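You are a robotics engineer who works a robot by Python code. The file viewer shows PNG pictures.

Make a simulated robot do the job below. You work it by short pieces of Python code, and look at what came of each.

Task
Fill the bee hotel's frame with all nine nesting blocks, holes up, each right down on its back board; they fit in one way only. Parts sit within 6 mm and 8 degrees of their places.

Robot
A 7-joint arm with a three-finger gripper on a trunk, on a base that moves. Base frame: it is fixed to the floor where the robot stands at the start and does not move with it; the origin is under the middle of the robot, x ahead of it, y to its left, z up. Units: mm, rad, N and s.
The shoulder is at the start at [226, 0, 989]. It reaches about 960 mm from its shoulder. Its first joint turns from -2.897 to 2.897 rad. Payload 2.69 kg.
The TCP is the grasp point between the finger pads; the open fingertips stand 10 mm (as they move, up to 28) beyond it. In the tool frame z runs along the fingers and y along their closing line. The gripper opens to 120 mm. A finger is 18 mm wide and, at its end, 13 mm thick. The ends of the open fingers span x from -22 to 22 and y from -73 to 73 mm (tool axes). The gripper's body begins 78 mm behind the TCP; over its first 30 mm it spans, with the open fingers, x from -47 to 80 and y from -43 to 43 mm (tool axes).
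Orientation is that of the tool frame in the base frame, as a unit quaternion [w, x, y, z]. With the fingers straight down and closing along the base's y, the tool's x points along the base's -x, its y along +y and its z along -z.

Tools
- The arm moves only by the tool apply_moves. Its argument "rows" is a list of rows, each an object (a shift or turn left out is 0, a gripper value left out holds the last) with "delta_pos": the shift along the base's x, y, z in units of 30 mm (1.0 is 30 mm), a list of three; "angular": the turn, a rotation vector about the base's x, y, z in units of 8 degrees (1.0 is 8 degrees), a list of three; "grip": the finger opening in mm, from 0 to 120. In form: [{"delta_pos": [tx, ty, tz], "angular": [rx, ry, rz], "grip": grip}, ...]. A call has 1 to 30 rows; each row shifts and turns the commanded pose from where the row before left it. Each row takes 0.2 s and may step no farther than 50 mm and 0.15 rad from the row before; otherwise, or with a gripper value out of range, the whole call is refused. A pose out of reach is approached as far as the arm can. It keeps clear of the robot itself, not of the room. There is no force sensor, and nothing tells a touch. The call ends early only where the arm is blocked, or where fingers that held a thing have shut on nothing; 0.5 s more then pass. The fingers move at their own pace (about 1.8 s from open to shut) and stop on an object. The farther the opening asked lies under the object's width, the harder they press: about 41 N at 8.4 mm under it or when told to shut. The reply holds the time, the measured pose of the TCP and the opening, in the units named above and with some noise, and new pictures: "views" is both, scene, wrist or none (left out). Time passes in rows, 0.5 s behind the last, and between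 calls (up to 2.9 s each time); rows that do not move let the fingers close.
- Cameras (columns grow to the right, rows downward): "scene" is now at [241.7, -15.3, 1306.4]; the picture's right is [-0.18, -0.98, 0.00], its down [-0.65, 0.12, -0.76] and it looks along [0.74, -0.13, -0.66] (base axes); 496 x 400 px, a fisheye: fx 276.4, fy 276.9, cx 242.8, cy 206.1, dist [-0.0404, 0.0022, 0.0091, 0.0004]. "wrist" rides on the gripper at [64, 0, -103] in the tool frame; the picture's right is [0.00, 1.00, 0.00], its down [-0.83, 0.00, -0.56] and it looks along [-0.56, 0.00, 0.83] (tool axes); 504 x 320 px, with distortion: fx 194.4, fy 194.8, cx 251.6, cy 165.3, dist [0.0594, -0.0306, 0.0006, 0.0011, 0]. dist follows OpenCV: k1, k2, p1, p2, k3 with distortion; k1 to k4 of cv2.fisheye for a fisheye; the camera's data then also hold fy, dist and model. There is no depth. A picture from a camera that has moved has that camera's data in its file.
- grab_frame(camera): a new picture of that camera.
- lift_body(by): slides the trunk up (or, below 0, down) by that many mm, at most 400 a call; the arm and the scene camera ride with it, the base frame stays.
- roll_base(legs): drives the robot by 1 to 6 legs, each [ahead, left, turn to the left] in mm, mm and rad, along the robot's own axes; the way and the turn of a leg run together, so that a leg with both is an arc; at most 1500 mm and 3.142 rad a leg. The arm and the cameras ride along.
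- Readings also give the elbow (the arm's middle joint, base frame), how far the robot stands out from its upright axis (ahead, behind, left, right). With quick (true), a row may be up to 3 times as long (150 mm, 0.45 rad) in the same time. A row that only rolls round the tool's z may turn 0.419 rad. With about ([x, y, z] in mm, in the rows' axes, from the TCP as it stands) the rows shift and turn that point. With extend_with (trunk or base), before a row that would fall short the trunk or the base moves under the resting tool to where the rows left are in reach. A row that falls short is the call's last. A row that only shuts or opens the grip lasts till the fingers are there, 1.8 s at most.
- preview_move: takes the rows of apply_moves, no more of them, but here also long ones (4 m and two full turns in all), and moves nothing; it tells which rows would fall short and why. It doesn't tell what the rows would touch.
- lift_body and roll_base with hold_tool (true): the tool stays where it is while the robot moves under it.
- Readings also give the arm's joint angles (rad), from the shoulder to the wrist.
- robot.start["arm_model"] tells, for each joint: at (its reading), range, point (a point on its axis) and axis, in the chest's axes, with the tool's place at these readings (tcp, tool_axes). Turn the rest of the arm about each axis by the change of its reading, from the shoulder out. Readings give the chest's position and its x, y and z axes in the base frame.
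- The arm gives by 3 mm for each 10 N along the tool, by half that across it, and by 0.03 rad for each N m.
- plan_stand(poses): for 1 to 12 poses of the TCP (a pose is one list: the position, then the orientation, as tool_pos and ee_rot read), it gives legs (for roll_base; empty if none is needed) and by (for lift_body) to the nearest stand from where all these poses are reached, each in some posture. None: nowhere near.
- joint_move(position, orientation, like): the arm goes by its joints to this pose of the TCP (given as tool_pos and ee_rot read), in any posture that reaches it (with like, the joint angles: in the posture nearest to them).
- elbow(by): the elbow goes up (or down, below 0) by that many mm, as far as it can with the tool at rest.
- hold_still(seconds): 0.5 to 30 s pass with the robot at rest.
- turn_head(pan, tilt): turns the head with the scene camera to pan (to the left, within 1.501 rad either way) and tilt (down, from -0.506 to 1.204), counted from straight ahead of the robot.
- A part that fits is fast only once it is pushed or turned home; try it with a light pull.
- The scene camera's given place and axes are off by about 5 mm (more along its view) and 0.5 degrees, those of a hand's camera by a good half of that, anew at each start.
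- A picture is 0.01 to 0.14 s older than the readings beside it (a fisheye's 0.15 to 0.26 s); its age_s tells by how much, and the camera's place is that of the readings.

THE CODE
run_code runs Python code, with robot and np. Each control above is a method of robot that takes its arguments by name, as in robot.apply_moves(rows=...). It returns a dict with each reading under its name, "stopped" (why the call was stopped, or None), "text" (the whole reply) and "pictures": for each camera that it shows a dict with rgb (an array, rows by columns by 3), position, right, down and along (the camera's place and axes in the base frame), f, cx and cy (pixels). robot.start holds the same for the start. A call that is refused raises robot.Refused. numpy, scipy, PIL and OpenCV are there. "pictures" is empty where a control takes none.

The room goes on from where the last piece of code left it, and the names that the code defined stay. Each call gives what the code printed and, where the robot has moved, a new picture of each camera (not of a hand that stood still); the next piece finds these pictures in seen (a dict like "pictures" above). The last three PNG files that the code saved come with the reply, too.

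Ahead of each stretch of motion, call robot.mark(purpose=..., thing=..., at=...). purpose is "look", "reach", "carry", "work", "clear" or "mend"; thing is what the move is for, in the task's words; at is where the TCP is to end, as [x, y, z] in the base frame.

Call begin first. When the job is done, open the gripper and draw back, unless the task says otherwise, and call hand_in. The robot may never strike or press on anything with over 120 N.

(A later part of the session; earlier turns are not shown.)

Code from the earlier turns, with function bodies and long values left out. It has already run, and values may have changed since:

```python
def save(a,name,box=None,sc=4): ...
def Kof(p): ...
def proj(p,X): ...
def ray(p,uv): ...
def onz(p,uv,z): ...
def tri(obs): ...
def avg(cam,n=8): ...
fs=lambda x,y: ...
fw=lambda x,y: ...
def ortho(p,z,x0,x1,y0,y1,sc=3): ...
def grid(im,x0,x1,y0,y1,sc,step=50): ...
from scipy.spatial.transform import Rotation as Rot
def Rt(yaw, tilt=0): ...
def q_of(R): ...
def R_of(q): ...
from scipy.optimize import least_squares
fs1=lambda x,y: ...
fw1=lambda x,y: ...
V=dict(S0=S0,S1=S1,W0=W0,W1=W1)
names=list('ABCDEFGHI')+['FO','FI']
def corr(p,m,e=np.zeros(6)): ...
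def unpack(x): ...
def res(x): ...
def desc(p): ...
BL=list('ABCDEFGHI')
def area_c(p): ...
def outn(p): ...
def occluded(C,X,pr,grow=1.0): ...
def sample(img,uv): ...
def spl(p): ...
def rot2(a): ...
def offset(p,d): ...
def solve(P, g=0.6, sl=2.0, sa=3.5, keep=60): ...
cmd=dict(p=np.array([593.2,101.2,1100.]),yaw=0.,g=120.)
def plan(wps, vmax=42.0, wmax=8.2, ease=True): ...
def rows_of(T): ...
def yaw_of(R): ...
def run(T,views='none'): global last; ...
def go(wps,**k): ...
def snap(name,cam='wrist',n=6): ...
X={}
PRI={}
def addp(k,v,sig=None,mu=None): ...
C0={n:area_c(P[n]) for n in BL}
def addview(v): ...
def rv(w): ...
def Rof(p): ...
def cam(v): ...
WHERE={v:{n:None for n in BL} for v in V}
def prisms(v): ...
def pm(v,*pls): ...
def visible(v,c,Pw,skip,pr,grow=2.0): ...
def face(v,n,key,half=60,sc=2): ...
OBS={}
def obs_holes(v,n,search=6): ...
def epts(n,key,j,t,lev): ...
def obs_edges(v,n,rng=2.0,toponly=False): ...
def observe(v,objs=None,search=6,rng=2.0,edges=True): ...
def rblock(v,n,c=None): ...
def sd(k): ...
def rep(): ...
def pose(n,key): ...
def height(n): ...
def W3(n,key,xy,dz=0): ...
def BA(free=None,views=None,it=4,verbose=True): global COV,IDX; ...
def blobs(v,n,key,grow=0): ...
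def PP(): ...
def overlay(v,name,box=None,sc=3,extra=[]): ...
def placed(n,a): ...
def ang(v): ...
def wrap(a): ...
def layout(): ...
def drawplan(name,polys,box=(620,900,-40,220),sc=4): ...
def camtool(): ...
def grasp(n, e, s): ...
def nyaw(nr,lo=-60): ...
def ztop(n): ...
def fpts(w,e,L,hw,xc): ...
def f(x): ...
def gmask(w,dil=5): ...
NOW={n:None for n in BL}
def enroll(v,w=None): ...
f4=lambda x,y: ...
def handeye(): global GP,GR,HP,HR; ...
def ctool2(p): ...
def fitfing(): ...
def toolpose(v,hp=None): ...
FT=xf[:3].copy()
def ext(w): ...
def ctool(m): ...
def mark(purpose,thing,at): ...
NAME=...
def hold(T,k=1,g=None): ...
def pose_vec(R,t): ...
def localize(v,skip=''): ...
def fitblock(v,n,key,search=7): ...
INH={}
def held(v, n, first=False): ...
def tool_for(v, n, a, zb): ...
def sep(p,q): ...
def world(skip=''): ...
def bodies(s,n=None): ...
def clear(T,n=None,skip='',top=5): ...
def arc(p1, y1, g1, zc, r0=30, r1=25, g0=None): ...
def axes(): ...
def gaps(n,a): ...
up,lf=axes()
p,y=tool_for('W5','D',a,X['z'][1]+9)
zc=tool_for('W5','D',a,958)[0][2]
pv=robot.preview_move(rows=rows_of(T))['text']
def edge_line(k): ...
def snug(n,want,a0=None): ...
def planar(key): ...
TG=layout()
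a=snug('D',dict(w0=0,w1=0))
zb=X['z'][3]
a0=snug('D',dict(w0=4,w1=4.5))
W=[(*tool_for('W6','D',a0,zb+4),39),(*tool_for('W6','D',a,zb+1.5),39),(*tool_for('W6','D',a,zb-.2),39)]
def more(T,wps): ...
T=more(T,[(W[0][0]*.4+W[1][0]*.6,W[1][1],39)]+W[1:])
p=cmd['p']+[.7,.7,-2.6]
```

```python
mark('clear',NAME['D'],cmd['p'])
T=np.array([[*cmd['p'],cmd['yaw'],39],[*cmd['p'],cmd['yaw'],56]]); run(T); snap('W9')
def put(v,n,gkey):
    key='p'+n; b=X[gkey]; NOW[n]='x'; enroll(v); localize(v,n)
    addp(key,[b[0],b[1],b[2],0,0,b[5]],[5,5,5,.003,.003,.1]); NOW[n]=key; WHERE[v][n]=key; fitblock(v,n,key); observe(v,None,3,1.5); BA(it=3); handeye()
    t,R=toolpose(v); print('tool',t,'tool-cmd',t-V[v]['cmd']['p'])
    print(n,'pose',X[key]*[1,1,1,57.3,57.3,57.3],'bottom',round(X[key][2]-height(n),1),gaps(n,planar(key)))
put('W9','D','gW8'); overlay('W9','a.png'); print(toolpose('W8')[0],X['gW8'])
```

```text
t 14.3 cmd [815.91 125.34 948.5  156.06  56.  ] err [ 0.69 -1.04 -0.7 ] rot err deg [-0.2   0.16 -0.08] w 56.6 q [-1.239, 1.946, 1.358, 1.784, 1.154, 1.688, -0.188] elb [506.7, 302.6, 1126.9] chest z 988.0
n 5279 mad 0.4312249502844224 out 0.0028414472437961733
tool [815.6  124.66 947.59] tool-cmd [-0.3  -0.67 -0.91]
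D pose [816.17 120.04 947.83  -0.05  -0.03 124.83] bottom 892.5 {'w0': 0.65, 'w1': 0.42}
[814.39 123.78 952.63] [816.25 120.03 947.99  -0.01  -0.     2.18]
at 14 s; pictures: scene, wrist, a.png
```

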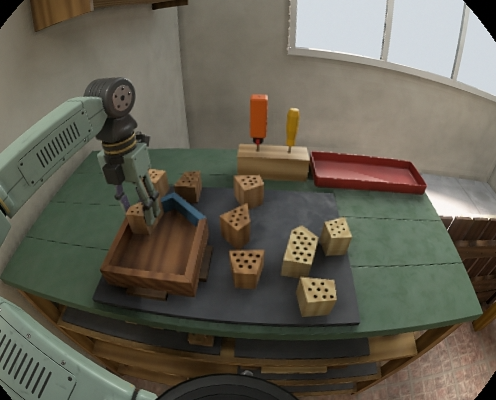

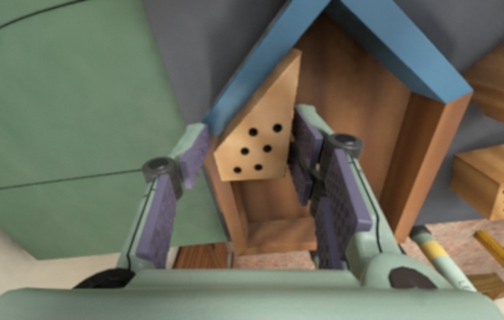

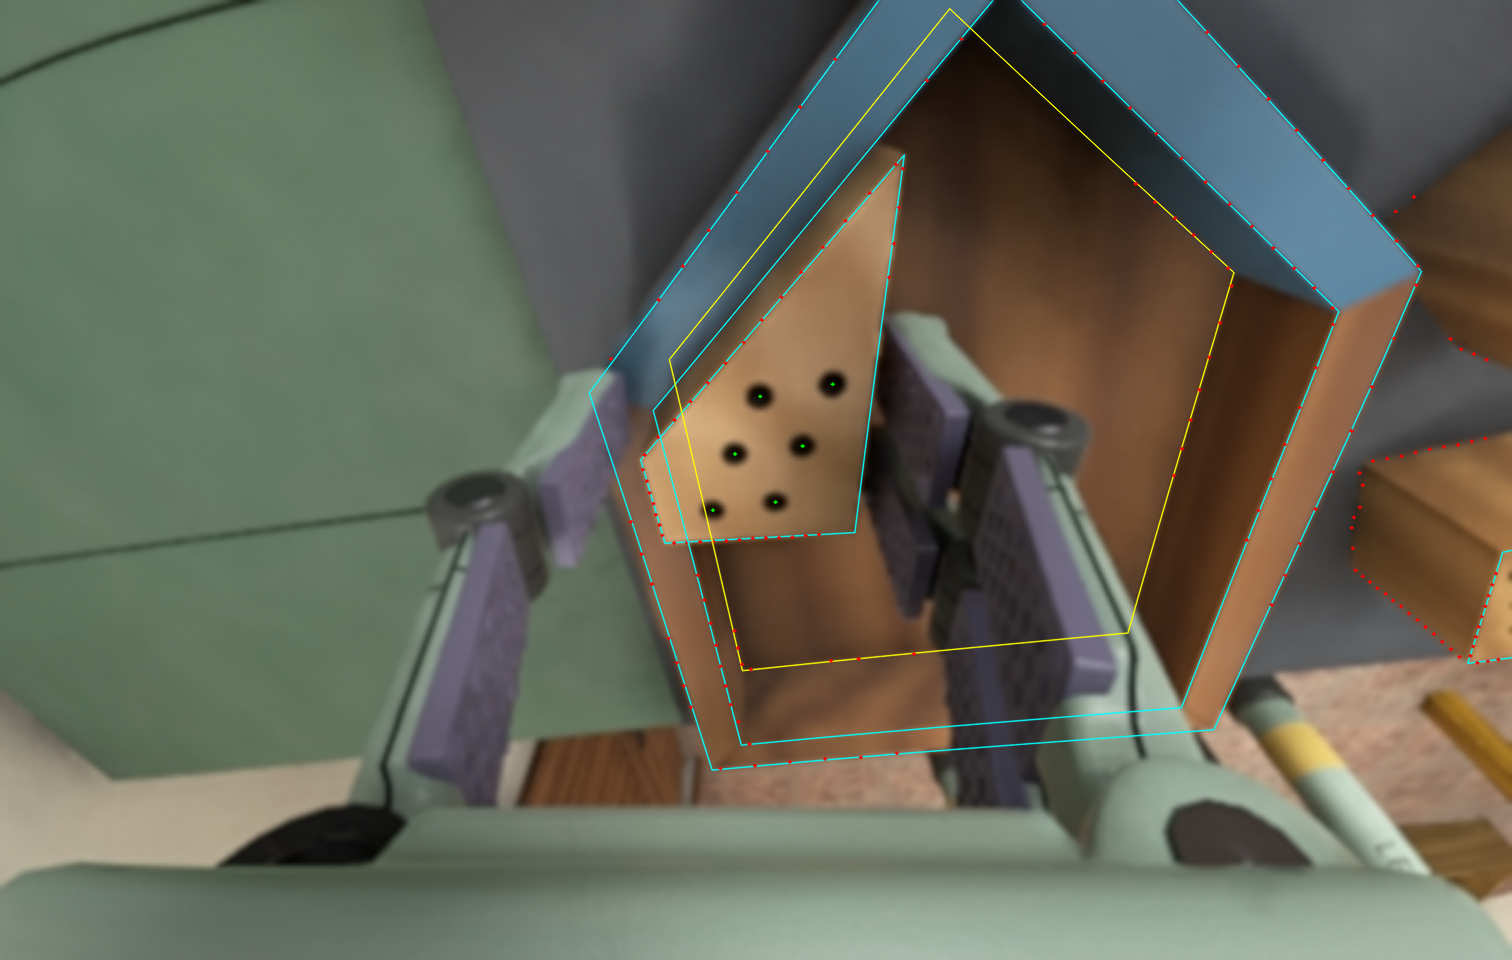

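```python
def ZB(): return X['z'][2]+13.45
GR_={}
def grasp_pose(n,depth):
    e,s=GR_[n]; c,nr,w,uc,um=grasp(n,e,s); y=nyaw(nr); R=Rt(y)
    return np.r_[c+C0[n],ztop(n)-depth+ext(w)]-R@(HP-FT),y,w
def opts(n):
    p=X['s'+n]; L=desc(p)[0]
    for e in range(len(p)):
        for s in np.round(L[e]*np.array([.35,.5,.65])):
            c,nr,w,uc,um=grasp(n,e,s); print(n,'edge',e,'L %.0f s %.0f w %.1f thumb %.1f com %.1f yaw %.0f -> %.0f'%(L[e],s,w,uc,um,nyaw(nr),nyaw(rot2(TG[n][2])@nr)))
def look(v):
    snap(v); enroll(v); localize(v); BA(it=3); handeye(); t,R=toolpose(v)
    print(v,'E',X['E'+v]*[1,1,1,57.3,57.3,57.3],'tool-cmd',t-V[v]['cmd']['p'])
def approach(n,v,extra=20,hov=18,minc=3,go_=True):
    p,y,w=grasp_pose(n,-hov); g=min(120,w+extra); Wd=world()
    top=max(q[2] for k,q in Wd.items() if len(k)==1); zc=max(p[2],top+14+28-(FT-HP)[2])
    T=plan(arc(p,y,g,zc,r0=min(25,max(6,zc-cmd['p'][2]-24)),r1=20)); pv=robot.preview_move(rows=rows_of(T)[:30])['text']; print(len(T),p,y,w,pv)
    if clear(T)>minc and 'every row' in pv and go_:
        mark('reach',NAME[n],p); run(T); look(v); print(n,height(n),*desc(X['s'+n])); overlay(v,'a.png')
xf=fitfing(); FT=xf[:3].copy(); print(HP,FT)
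opts('E'); GR_['E']=(2,12)
approach('E','W10')
```

```text
[ 59.95   1.24 -98.19  25.58   8.58   0.13] 0.9051009692378983
[  60.6     0.95 -105.23] [ 59.95   1.24 -98.19]
E edge 0 L 67 s 23 w 52.1 thumb -9.0 com 4.7 yaw 294 -> -26
E edge 0 L 67 s 33 w 50.2 thumb -8.9 com -5.3 yaw 294 -> -26
E edge 0 L 67 s 43 w 48.3 thumb -8.9 com -15.3 yaw 294 -> -26
E edge 1 L 55 s 19 w 47.3 thumb 8.9 com 20.0 yaw 174 -> 213
E edge 1 L 55 s 28 w 57.3 thumb 5.9 com 11.0 yaw 174 -> 213
E edge 1 L 55 s 36 w 57.3 thumb -2.1 com 3.0 yaw 174 -> 213
E edge 2 L 33 s 12 w 52.3 thumb 8.8 com -6.0 yaw 125 -> 165
E edge 2 L 33 s 17 w 53.2 thumb 8.7 com -11.0 yaw 125 -> 165
E edge 2 L 33 s 22 w 53.8 thumb 7.0 com -16.0 yaw 125 -> 165
E edge 3 L 54 s 19 w 52.0 thumb 8.8 com 9.9 yaw 30 -> 70
E edge 3 L 54 s 27 w 58.1 thumb 9.0 com 1.9 yaw 30 -> 70
E edge 3 L 54 s 35 w 64.1 thumb 9.0 com -6.1 yaw 30 -> 70
8 [760.74 -70.48 974.54] 125.12992612492951 52.264094402426394 every row is in reach
clear [(('pair', 'D'), (2.7, 0.0)), (('thumb', 'w0'), (4.4, 0.0)), (('thumb', 'w1'), (4.4, 0.0)), (('thumb', 'D'), (4.7, 1.2)), (('pair', 'E'), (20.4, 7.0))]
at 14 s; pictures: scene, wrist
```

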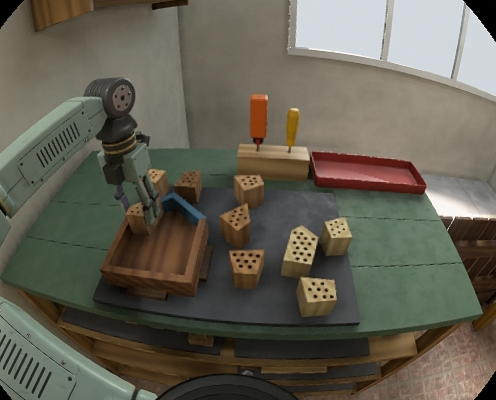

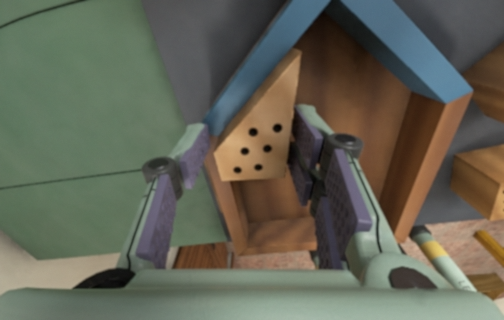

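```python
def plan(wps,vmax=42.,wmax=8.3,ease=True,vz=26.):
    Q=np.array([[*cmd['p'],cmd['yaw'],cmd['g']]]+[[*p,y,g] for p,y,g in wps],float)
    d=np.diff(Q,axis=0); c=np.maximum(np.maximum(np.linalg.norm(d[:,:3]/[vmax,vmax,min(vz,vmax)],axis=1),abs(d[:,3])/wmax),1e-6)
    s=np.r_[0,np.cumsum(c)]; n=max(1,int(np.ceil(s[-1]+(0.9 if ease else 0))))
    w=np.ones(n)
    if ease and n>2: w[0]=w[-1]=.55
    t=np.r_[0,np.cumsum(w)]/w.sum()*s[-1]
    return np.stack([np.interp(t,s,Q[:,k]) for k in range(5)],1)
def clear(T,n=None,skip='',top=5):
    Wd=world(skip+(n or '')); res={}
    for sm in(0,1.6):
      for u in np.arange(0,len(T)-1+sm+1e-6,.2):
        s=np.array([np.interp(u-np.linspace(0,sm,5),np.arange(len(T)),T[:,k]).mean() for k in range(5)])
        for a,(p,z0,z1) in bodies(s,n).items():
            for b,(q,y0,y1) in Wd.items():
                if z0-y1>40 or np.linalg.norm(p.mean(0)-q.mean(0))>220: continue
                d=max(sep(p,q),z0-y1)
                if d<res.get((a,b),(99,))[0]-.06: res[a,b]=(round(float(d),1),round(float(u),1))
    o=sorted(res.items(),key=lambda k:k[1])[:top]; print('clear',o); return o[0][1][0] if o else 99
def approach(n,v,extra=20,hov=18,minc=2,go_=True,yaw=None):
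    p,y,w=grasp_pose(n,-hov); g=min(120,w+extra); Wd=world()
    if yaw is not None: y+=360*round((yaw-y)/360)
    top=max(q[2] for k,q in Wd.items() if len(k)==1); zc=max(p[2],top+26+28-(FT-HP)[2])
    T=plan(arc(p,y,g,zc,r0=18,r1=20)); pv=robot.preview_move(rows=rows_of(T[::-1][::2][::-1] if len(T)>31 else T))['text']; print(len(T),p,y,w,pv)
    if clear(T)>minc and 'every row' in pv and go_:
        mark('reach',NAME[n],p); run(T); look(v); print(n,height(n),*desc(X['s'+n])); overlay(v,'a.png')
GR_['E']=(2,11)
approach('E','W10')
```

```text
9 [761.23 -71.35 974.55] 125.12992612492951 52.07584229923443 every row is in reach
clear [(('pair', 'D'), (2.7, 0.0)), (('thumb', 'w0'), (4.4, 0.0)), (('thumb', 'w1'), (4.4, 0.0)), (('thumb', 'D'), (4.9, 2.2)), (('pair', 'E'), (20.4, 8.0))]
t 16.4 cmd [761.23 -71.35 974.55 125.13  72.08] err [-0.73  0.25 -0.55] rot err deg [ 0.31 -0.16 -0.16] w 71.4 q [-0.916, 1.969, 1.215, 1.969, 1.068, 1.721, -0.202] elb [589.2, 237.8, 1138.4] chest z 988.4
n 5716 mad 0.45928664493770627 out 0.0022743177046885936
W10 E [ 0.38  0.38 -0.92  0.11 -0.03  0.04] tool-cmd [-1.03 -1.04 -0.96]
E 57.160577280498956 [66.57 54.93 33.51 54.  ] [ 83.81  59.54 131.38  85.28] 2477.5723385386477
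at 16 s; pictures: scene, wrist, a.png
```

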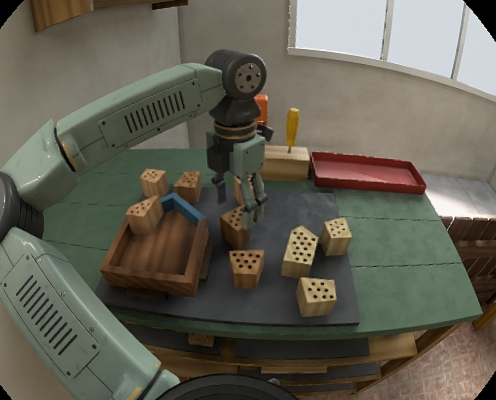

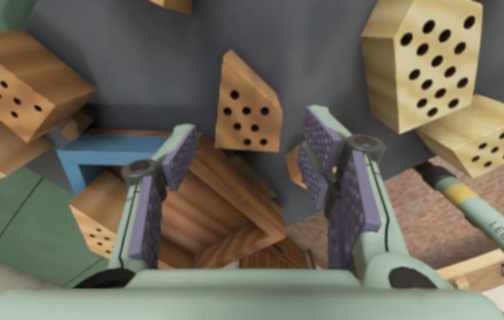

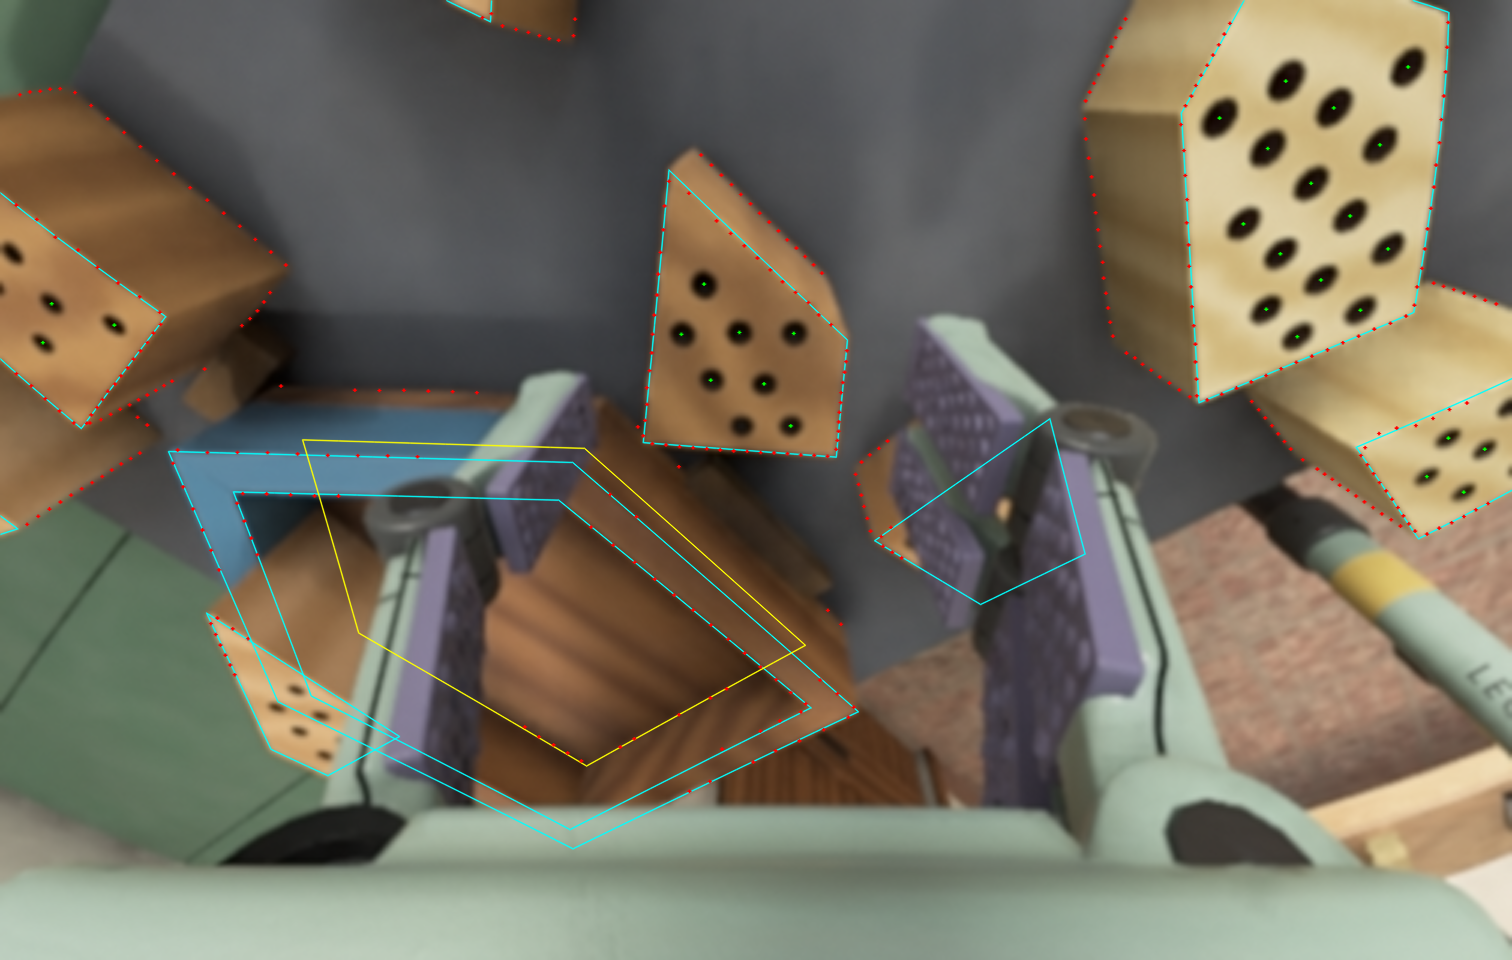

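```python
def addholes(v,n):
    b=blobs(v,n,WHERE[v][n],-2); new=[q for q in b if np.linalg.norm(X['h'+n]-q,axis=1).min()>8]
    if new: addp('h'+n,np.r_[X['h'+n],new],20); observe(v,[n],3,1.5); print('new holes',len(new))
def pick(n,v0,v,depth,under=7.4,mid=12):
    p,y,w=grasp_pose(n,depth); t,R=toolpose(v0); p=p-(t-V[v0]['cmd']['p']); y+=360*round((cmd['yaw']-y)/360)
    T=plan([(p,y,min(cmd['g'],w+mid))],vmax=20); assert clear(T)>2.5
    mark('reach',NAME[n],p); run(hold(T,1,w-under)); snap(v); held(v,n,True); print('width',w,last['gripper_width']); overlay(v,'b.png',(130,0,380,230),4)
    b=X['g'+v]; return abs(last['gripper_width']-w)<2.5 and abs(b[5])<.06 and np.hypot(b[3],b[4])<.04
def carry(n,v0,v,a,zb,minc=6):
    top=max(q[2] for k,q in world(n).items() if len(k)==1)
    a=a.copy(); y=tool_for(v0,n,a,zb)[1]
    if y>290: a[2]-=2*np.pi
    if y<-60: a[2]+=2*np.pi
    p,y=tool_for(v0,n,a,zb); zc=max(p[2],tool_for(v0,n,a,top+16)[0][2])
    T=plan(arc(p,y,cmd['g'],zc,r0=22,r1=14)); pv=robot.preview_move(rows=rows_of(T[::-1][::2][::-1] if len(T)>31 else T))['text']; print(len(T),p,y,pv)
    if clear(T,n)>minc and 'every row' in pv:
        mark('carry',NAME[n],p); run(T); snap(v); held(v,n); print(gaps(n,planar('g'+v))); overlay(v,'a.png')
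addholes('W10','E')
if pick('E','W10','W11',20):
    TG=layout(); a=snug('E',dict(w2=5,w3=5)); carry('E','W11','W12',a,X['z'][1]+9)
```

```text
new holes 1
clear [(('pair', 'E'), (4.6, 3.0)), (('thumb', 'E'), (7.2, 3.0)), (('pair', 'F'), (21.3, 1.6)), (('thumb', 'w3'), (22.6, 2.2)), (('thumb', 'w2'), (22.6, 3.0))]
t 18.6 cmd [762.2  -70.28 937.67 125.24  44.64] err [-0.8  -1.32 -0.97] rot err deg [-0.1   0.05 -0.26] w 52.0 q [-0.923, 1.923, 1.274, 2.023, 1.124, 1.667, -0.213] elb [596.0, 246.8, 1123.2] chest z 988.4
n 5986 mad 0.4614640402113174 out 0.0031740728366187773
W11 E [ 0.28 -0.05 -0.47 -0.04 -0.06 -0.03] tool-cmd [-0.83 -0.67 -0.34] -0.27
E pose [770.33 -76.88 936.69  -0.16  -0.53  -0.38] bottom 879.6 in hand [10.   -3.94  0.65] depth 19.8
width 52.04421039418302 52.0
gap [1.22 1.24] rms 0.19303673026646248 0.7883105455086622
11 [778.64  34.3  991.26] 165.02959029617446 every row is in reach
clear [(('block', 'w2'), (9.3, 10.0)), (('block', 'w3'), (9.3, 10.0)), (('thumb', 'w3'), (22.6, 0.0)), (('thumb', 'w2'), (22.8, 0.0)), (('block', 'C'), (26.4, 4.8))]
t 21.1 cmd [778.64  34.3  991.26 165.03  44.64] err [ 0.56  1.4  -1.56] rot err deg [0.24 0.08 0.04] w 52.0 q [-1.143, 1.967, 1.204, 1.897, 1.072, 1.763, -0.616] elb [532.4, 283.3, 1141.4] chest z 988.8
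n 6337 mad 0.4727467382274175 out 0.0037872810478144234
W12 E [ 0.18  0.52  0.68 -0.06  0.09 -0.  ] tool-cmd [-0.18  0.11 -1.85] -0.01
E pose [788.81  35.5  988.3    0.04  -0.2   39.73] bottom 931.2 in hand [ 9.72 -3.73  1.11] depth 19.5
slip [-0.28  0.21  0.46] [-0.45 -0.09 -0.06]
{'w2': 5.33, 'w3': 5.63}
at 21 s; pictures: scene, wrist, b.png, a.png
```

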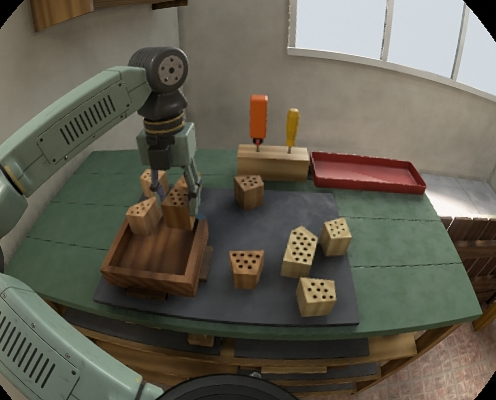

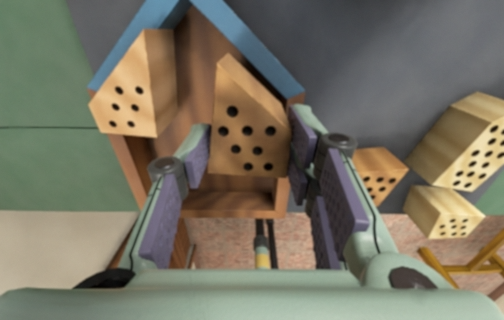

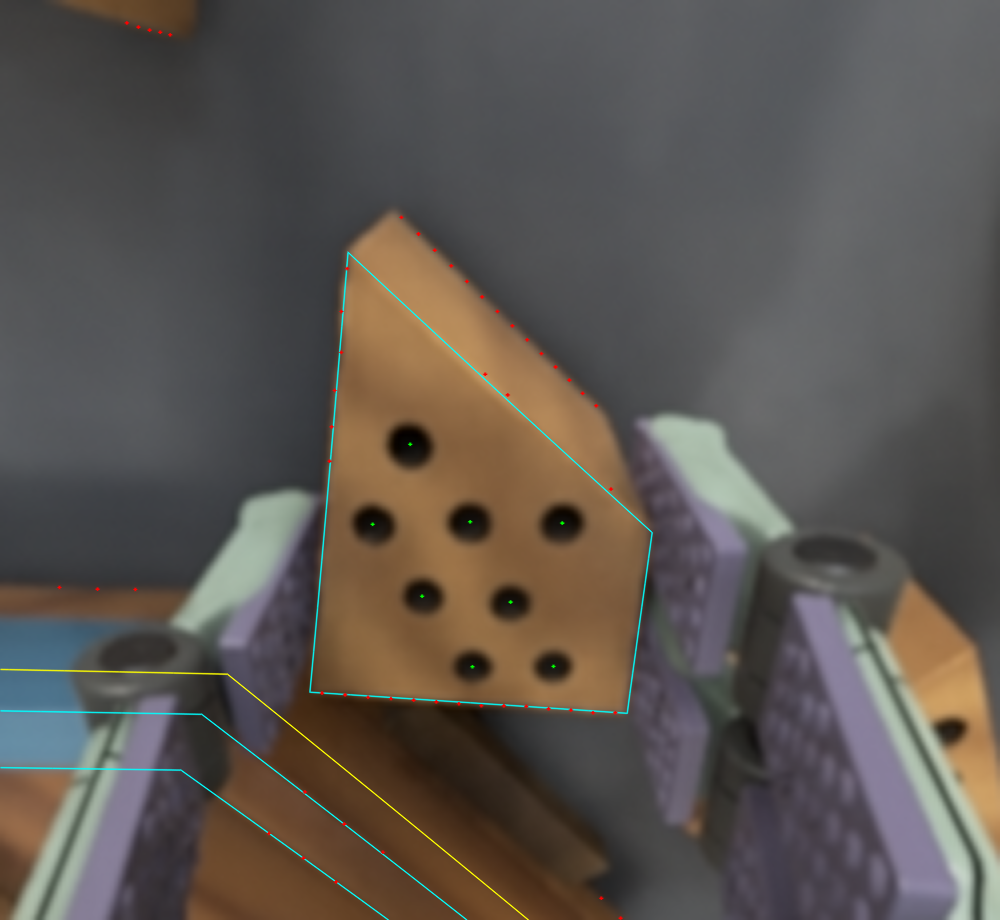

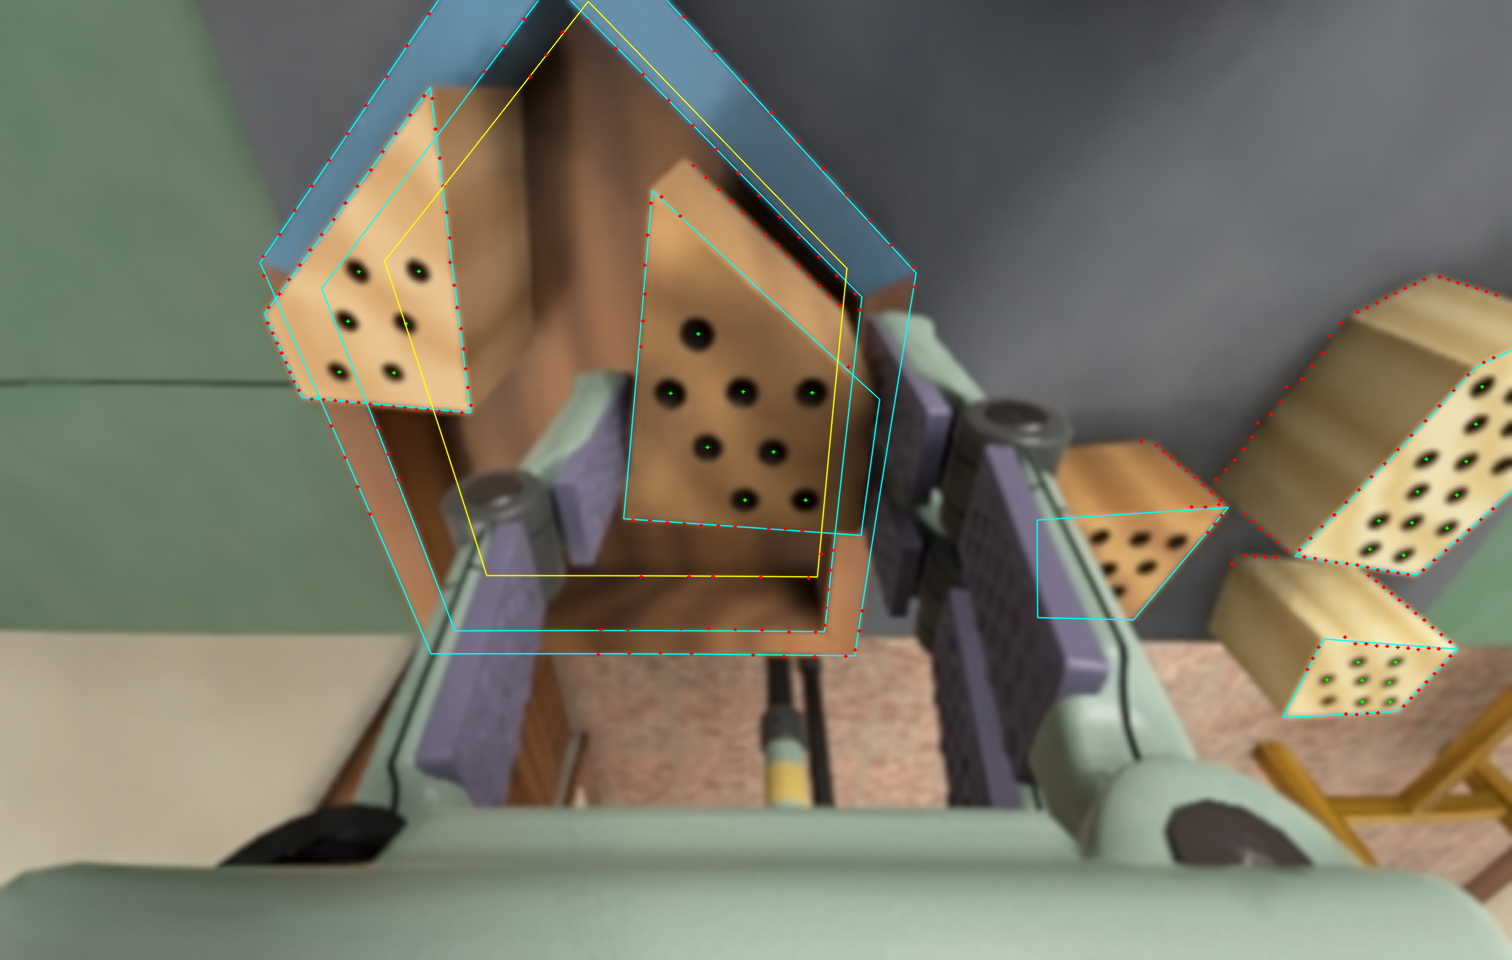

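```python
def tool_for(v,n,a,zb):
    b=X['g'+v]; t,R=toolpose(v); c=V[v]['cmd']; d=a[2]-b[5]
    d=wrap(d) if abs(wrap(d))<.5 else d
    p=c['p']+np.r_[a[:2]+rot2(d)@(t[:2]-b[:2])-t[:2],0]; p[2]=t[2]+.8+zb+height(n)-b[2]
    return p,c['yaw']+np.degrees(d)
def seat(n,v0,v,a0,a1,zs=2.,press=.8,mid=None,dry=False):
    g=cmd['g']; f=lambda a,zz:(*tool_for(v0,n,a,ZB()+zz),g)
    p0,y0,_=f(a0,zs+2); T=plan([(np.r_[p0[:2],max(cmd['p'][2]-4,p0[2])],y0,g),(p0,y0,g)],vmax=15)
    T=more(T,[f(a0*.4+a1*.6 if mid is None else mid,zs+.3),f(a1,zs),f(a1,zs-.5),f(a1,-press)]); clear(T,n,top=7)
    if dry: return
    mark('carry',NAME[n],T[-1,:3]); run(T); snap(v); held(v,n); print(gaps(n,planar('g'+v)),'above board',X['g'+v][2]-height(n)-ZB()); overlay(v,'a.png')
TG=layout(); print(np.degrees(TG['E'][2]))
seat('E','W12','W13',snug('E',dict(w2=4,w3=4)),snug('E',dict(w2=-.6,w3=-.6)))
```

```text
gap [1.18 1.29] rms 0.19310865181997974 0.7931717281435808
39.37290794517711
clear [(('block', 'w2'), (-0.8, 6.0)), (('block', 'w3'), (-0.7, 6.0)), (('pair', 'w2'), (6.0, 8.0)), (('pair', 'w3'), (6.0, 8.0)), (('thumb', 'D'), (30.2, 0.0)), (('thumb', 'w2'), (35.5, 6.0)), (('block', 'w1'), (42.4, 0.0))]
t 22.9 cmd [779.19  27.56 950.68 164.67  44.64] err [-0.79  0.84  0.82] rot err deg [ 0.23 -0.03 -0.08] w 52.0 q [-1.138, 1.927, 1.264, 1.965, 1.124, 1.702, -0.642] elb [535.1, 288.5, 1124.3] chest z 988.9
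n 6618 mad 0.4777871775158532 out 0.004835297673012995
W13 E [-0.77 -0.22  0.2   0.16 -0.09  0.  ] tool-cmd [-0.81  0.6   0.79] -0.1
E pose [788.64  29.13 950.14   0.01  -0.14  39.26] bottom 893.1 in hand [ 9.63 -3.65  1.34] depth 19.3
slip [-0.09  0.08  0.23] [-0.12 -0.14  0.02]
{'w2': 0.12, 'w3': -0.36} above board 0.6324202221674113
at 23 s; pictures: scene, wrist, a.png
```

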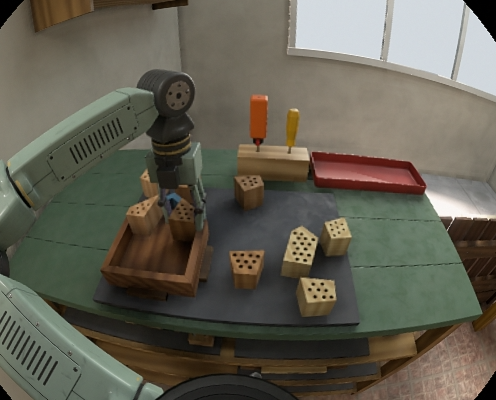

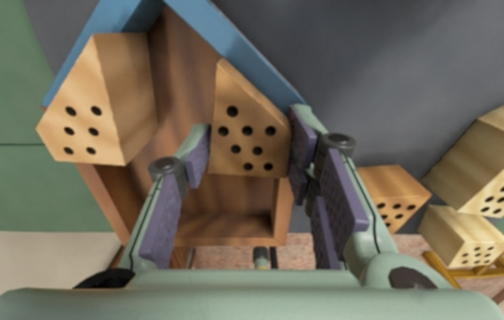

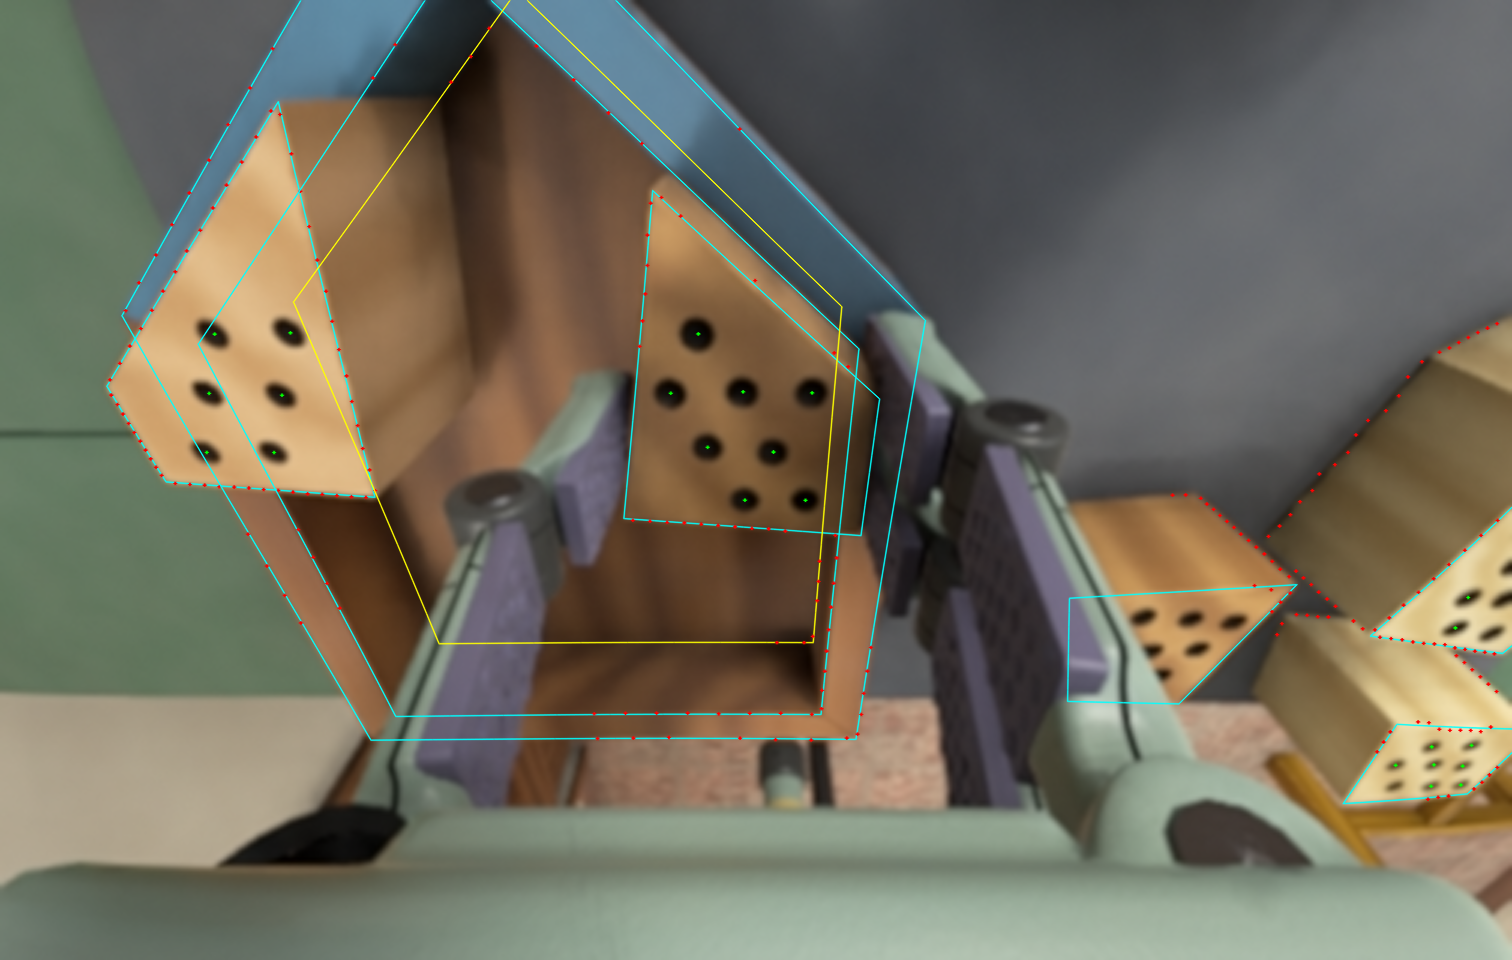

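```python
def release(n,v0,v,extra=10):
    t,R=toolpose(v0); p=cmd['p'].copy(); p[:2]+=.6*(t[:2]-p[:2]-[-.4,-.3]); p[2]=max(p[2],t[2]+.5); g=min(120,last['gripper_width']+extra)
    mark('clear',NAME[n],p)
    T=np.array([[*cmd['p'],cmd['yaw'],cmd['g']],[*p,cmd['yaw'],g],[*p,cmd['yaw'],g]]); run(T); snap(v); put(v,n,'g'+v0)
release('E','W13','W14')
def resid(v): print(v,{n:round(float(np.sqrt(np.mean(rblock(v,n)**2))),1) for n in names if (v,n) in OBS and len(rblock(v,n))})
for v in ['W6','W7','W9','W10','W11','W12','W13','W14']: resid(v)
addp('KW',np.r_[X['KW'],np.zeros(5)],[.004,1,1,.2,.002,.005,.003,.001,.001],np.zeros(9))
def cam(v):
    p=V[v]; R=Rof(p); m=X['M'+v[0]]; e=X['E'+v]; k=X['K'+v[0]]; q=dict(p)
    q['position']=p['position']+m[:3]@R+e[:3]; q['R']=rv(m[3:])@R@rv(e[3:]).T
    q['f']=p['f']*(1+k[0]);q['fy']=p['fy']*(1+k[0]);q['cx']=p['cx']+k[1];q['cy']=p['cy']+k[2]
    if len(k)>4: q['fy']*=1+k[4]; q['dist']=p['dist']+np.r_[k[5:9],0]
    return q
BA(it=5); rep()
for v in V:
    if v in WHERE: observe(v,None,3,1.5)
BA(it=4); rep(); handeye()
for v in ['W6','W7','W9','W10','W11','W12','W13','W14']: resid(v)
print(gaps('D',planar('pD')),gaps('E',planar('pE')),X['pD'][2]-height('D'),X['pE'][2]-height('E')); TG=layout(); print(gaps('G',TG['G'])); opts('G')
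overlay('W14','a.png')
```

```text
t 23.7 cmd [778.95  28.1  951.97 164.67  62.  ] err [-0.55 -0.2   0.23] rot err deg [ 0.13  0.1  -0.19] w 62.5 q [-1.14, 1.927, 1.262, 1.965, 1.122, 1.7, -0.642] elb [535.1, 288.5, 1124.3] chest z 988.8
n 6898 mad 0.48556426190639523 out 0.004783995360974195
tool [778.43  27.53 951.34] tool-cmd [-0.52 -0.58 -0.63]
E pose [788.48  29.28 949.69   0.03  -0.03  39.25] bottom 892.7 {'w2': 0.34, 'w3': -0.22}
W6 {'D': 0.6, 'E': 0.8, 'F': 0.7, 'G': 2.9, 'I': 2.0, 'FO': 0.5, 'FI': 0.6}
W7 {'D': 0.8, 'E': 0.5, 'F': 0.9, 'FO': 0.5, 'FI': 0.5}
W9 {'D': 0.8, 'E': 0.7, 'F': 0.6, 'FO': 0.6, 'FI': 0.6}
W10 {'A': 0.4, 'B': 0.9, 'C': 0.6, 'D': 0.8, 'E': 1.2, 'F': 0.7, 'G': 0.7, 'I': 1.1, 'FO': 0.8, 'FI': 0.8}
W11 {'A': 0.3, 'B': 0.8, 'C': 0.4, 'D': 1.2, 'E': 0.7, 'G': 0.7, 'I': 1.4, 'FO': 1.1, 'FI': 0.6}
W12 {'D': 0.8, 'E': 0.7, 'F': 1.3, 'G': 0.7, 'I': 0.8, 'FO': 0.9, 'FI': 1.1}
W13 {'D': 0.9, 'E': 0.9, 'F': 0.9, 'G': 1.2, 'I': 1.0, 'FO': 0.7, 'FI': 0.6}
W14 {'D': 0.9, 'E': 1.0, 'F': 0.4, 'G': 1.2, 'I': 0.9, 'FO': 0.6, 'FI': 0.7}
n 6898 mad 0.48131283879428993 out 0.004783995360974195
z [931.6147 923.8995 878.816  890.3112] [3.4577 1.0027 1.0191 1.0182]
MS [ 0.1182  3.5821 -0.0838  0.0021 -0.0067 -0.0117] [0.8047 0.9308 1.5402 0.0024 0.0031 0.0015]
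MW [ 1.5366  3.569   1.6207  0.0036 -0.0031 -0.001 ] [0.3384 0.6265 0.9154 0.0011 0.0011 0.0014]
KS [-0.0018  0.3495 -0.3017  0.0673] [0.002  0.782  0.6469 0.0168]
KW [ 0.0026 -0.2867 -0.0251  0.2315 -0.0012  0.001  -0.0006  0.0002  0.0004] [0.0015 0.1136 0.3565 0.0098 0.0007 0.0007 0.0003 0.0002 0.0001]
n 6905 mad 0.47700931416790887 out 0.004344677769732078
z [931.6563 923.9067 878.884  890.3032] [3.4577 1.0026 1.0191 1.0181]
MS [ 0.0916  3.5955 -0.07    0.0023 -0.0069 -0.0116] [0.8041 0.9305 1.5384 0.0024 0.0031 0.0015]
MW [ 1.5625  3.5812  1.586   0.0034 -0.003  -0.001 ] [0.3383 0.6265 0.9153 0.0011 0.0011 0.0014]
KS [-0.002   0.3903 -0.2282  0.0669] [0.002  0.7811 0.6445 0.0168]
KW [ 0.0026 -0.2756 -0.0448  0.2333 -0.0013  0.0009 -0.0006  0.0001  0.0004] [0.0015 0.1135 0.3566 0.0099 0.0007 0.0007 0.0003 0.0002 0.0001]
W6 {'D': 0.6, 'E': 0.9, 'F': 0.7, 'I': 2.0, 'FO': 0.5, 'FI': 0.6}
W7 {'D': 0.8, 'E': 0.5, 'F': 0.9, 'FO': 0.5, 'FI': 0.5}
W9 {'D': 0.8, 'E': 0.7, 'F': 0.6, 'FO': 0.6, 'FI': 0.6}
W10 {'A': 0.3, 'B': 0.9, 'C': 0.6, 'D': 0.8, 'E': 1.3, 'F': 0.7, 'G': 0.7, 'I': 1.1, 'FO': 0.9, 'FI': 0.7}
W11 {'A': 0.3, 'B': 0.8, 'C': 0.4, 'D': 1.2, 'E': 0.6, 'G': 0.7, 'I': 1.0, 'FO': 1.1, 'FI': 0.6}
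W12 {'D': 0.8, 'E': 0.7, 'F': 1.3, 'G': 0.7, 'I': 0.7, 'FO': 0.9, 'FI': 1.0}
W13 {'D': 0.9, 'E': 0.8, 'F': 0.9, 'G': 1.2, 'I': 1.0, 'FO': 0.7, 'FI': 0.6}
W14 {'D': 0.8, 'E': 1.0, 'F': 0.4, 'G': 1.2, 'I': 0.9, 'FO': 0.6, 'FI': 0.7}
{'w0': 0.71, 'w1': 0.25} {'w2': 0.22, 'w3': -0.17} 892.8137868623567 892.5381527148622
gap [1.14 1.33] rms 0.189848236064098 0.8513362635356544
{'D': 1.42, 'E': 2.12, 'w1': 1.27, 'w2': 1.3}
G edge 0 L 26 s 9 w 67.5 thumb -8.9 com -16.3 yaw 290 -> 295
G edge 0 L 26 s 13 w 64.4 thumb -8.9 com -20.3 yaw 290 -> 295
G edge 0 L 26 s 17 w 61.3 thumb -8.9 com -24.3 yaw 290 -> 295
G edge 1 L 43 s 15 w 69.6 thumb 9.0 com 19.1 yaw 209 -> 214
G edge 1 L 43 s 22 w 80.6 thumb 9.0 com 12.1 yaw 209 -> 214
G edge 1 L 43 s 28 w 88.5 thumb 8.0 com 6.1 yaw 209 -> 214
G edge 2 L 67 s 24 w 52.6 thumb -8.7 com 5.2 yaw 148 -> 153
G edge 2 L 67 s 34 w 52.1 thumb -9.0 com -4.8 yaw 148 -> 153
G edge 2 L 67 s 44 w 51.6 thumb -8.9 com -14.8 yaw 148 -> 153
G edge 3 L 50 s 18 w 92.5 thumb 8.4 com 3.9 yaw 65 -> 70
G edge 3 L 50 s 25 w 92.5 thumb 1.4 com -3.1 yaw 65 -> 70
G edge 3 L 50 s 33 w 92.5 thumb -6.6 com -11.1 yaw 65 -> 70
G edge 4 L 74 s 26 w 51.5 thumb 8.8 com 17.2 yaw -29 -> -24
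G edge 4 L 74 s 37 w 52.1 thumb 9.0 com 6.2 yaw -29 -> -24
G edge 4 L 74 s 48 w 52.6 thumb 8.8 com -4.8 yaw -29 -> -24
at 24 s; pictures: scene, wrist, a.png
```

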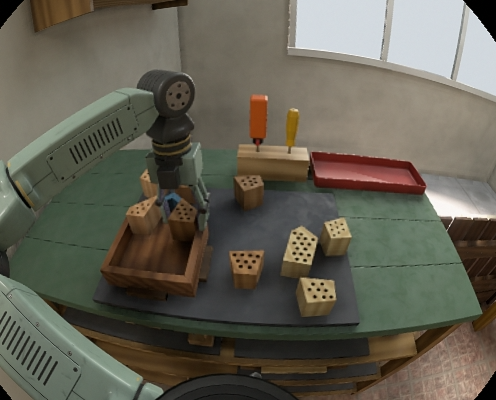

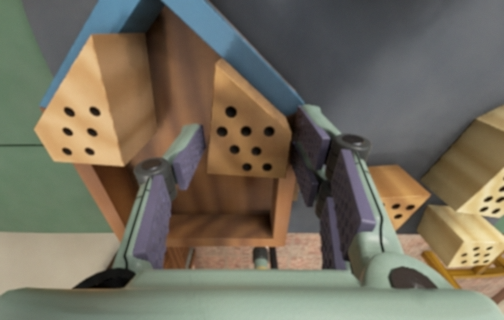

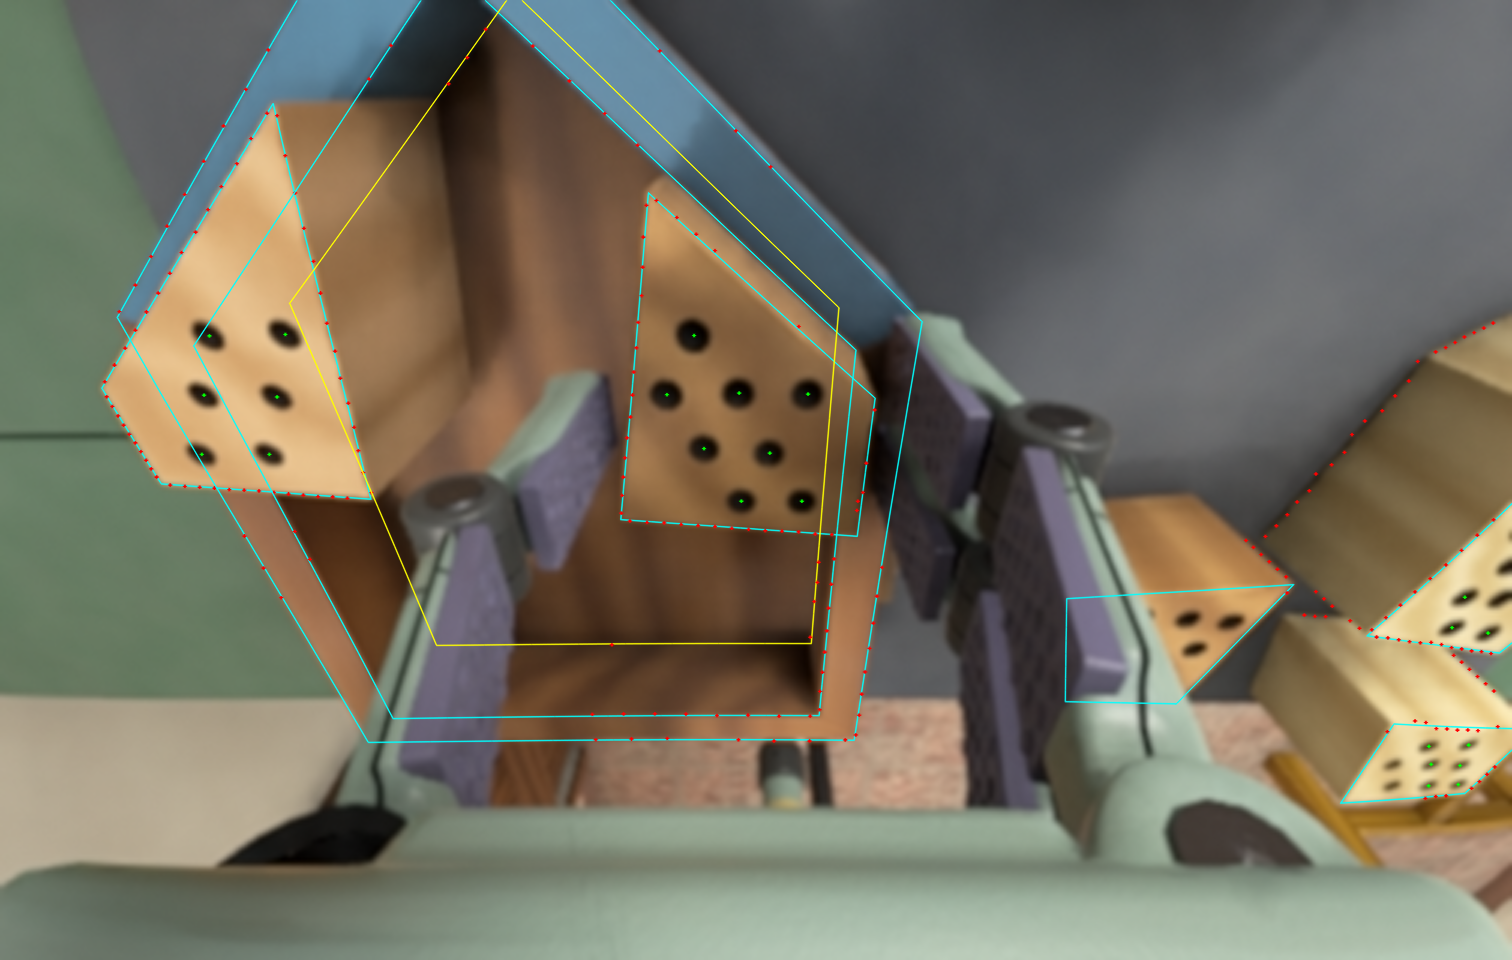

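```python
def ZB(): return X['z'][2]+13.7
GR_['G']=(3,25.2)
approach('G','W15',extra=18)
```

```text
17 [ 684.7  -177.04  957.29] 65.07095333887321 92.53963910861351 every row is in reach
clear [(('thumb', 'E'), (3.9, 2.0)), (('pair', 'E'), (4.9, 0.0)), (('pair', 'w2'), (8.7, 0.0)), (('pair', 'w3'), (8.7, 0.0)), (('pair', 'I'), (20.0, 16.0))]
t 27.3 cmd [ 684.7  -177.04  957.29   65.07  110.54] err [-1.3   0.44 -0.59] rot err deg [0.   0.   0.02] w 110.7 q [-0.63, 1.868, 1.145, 2.107, 1.093, 1.763, 0.417] elb [657.3, 172.4, 1106.6] chest z 989.1
n 7271 mad 0.4912126412881321 out 0.004951175904277266
W15 E [-0.45  0.26  0.06 -0.01 -0.03  0.04] tool-cmd [-0.05  0.39 -0.29]
G 47.130417300143336 [26.05 42.88 67.42 50.35 74.38] [139.1   98.31 120.06  96.64  85.88] 4216.540512848111
at 27 s; pictures: scene, wrist, a.png
```

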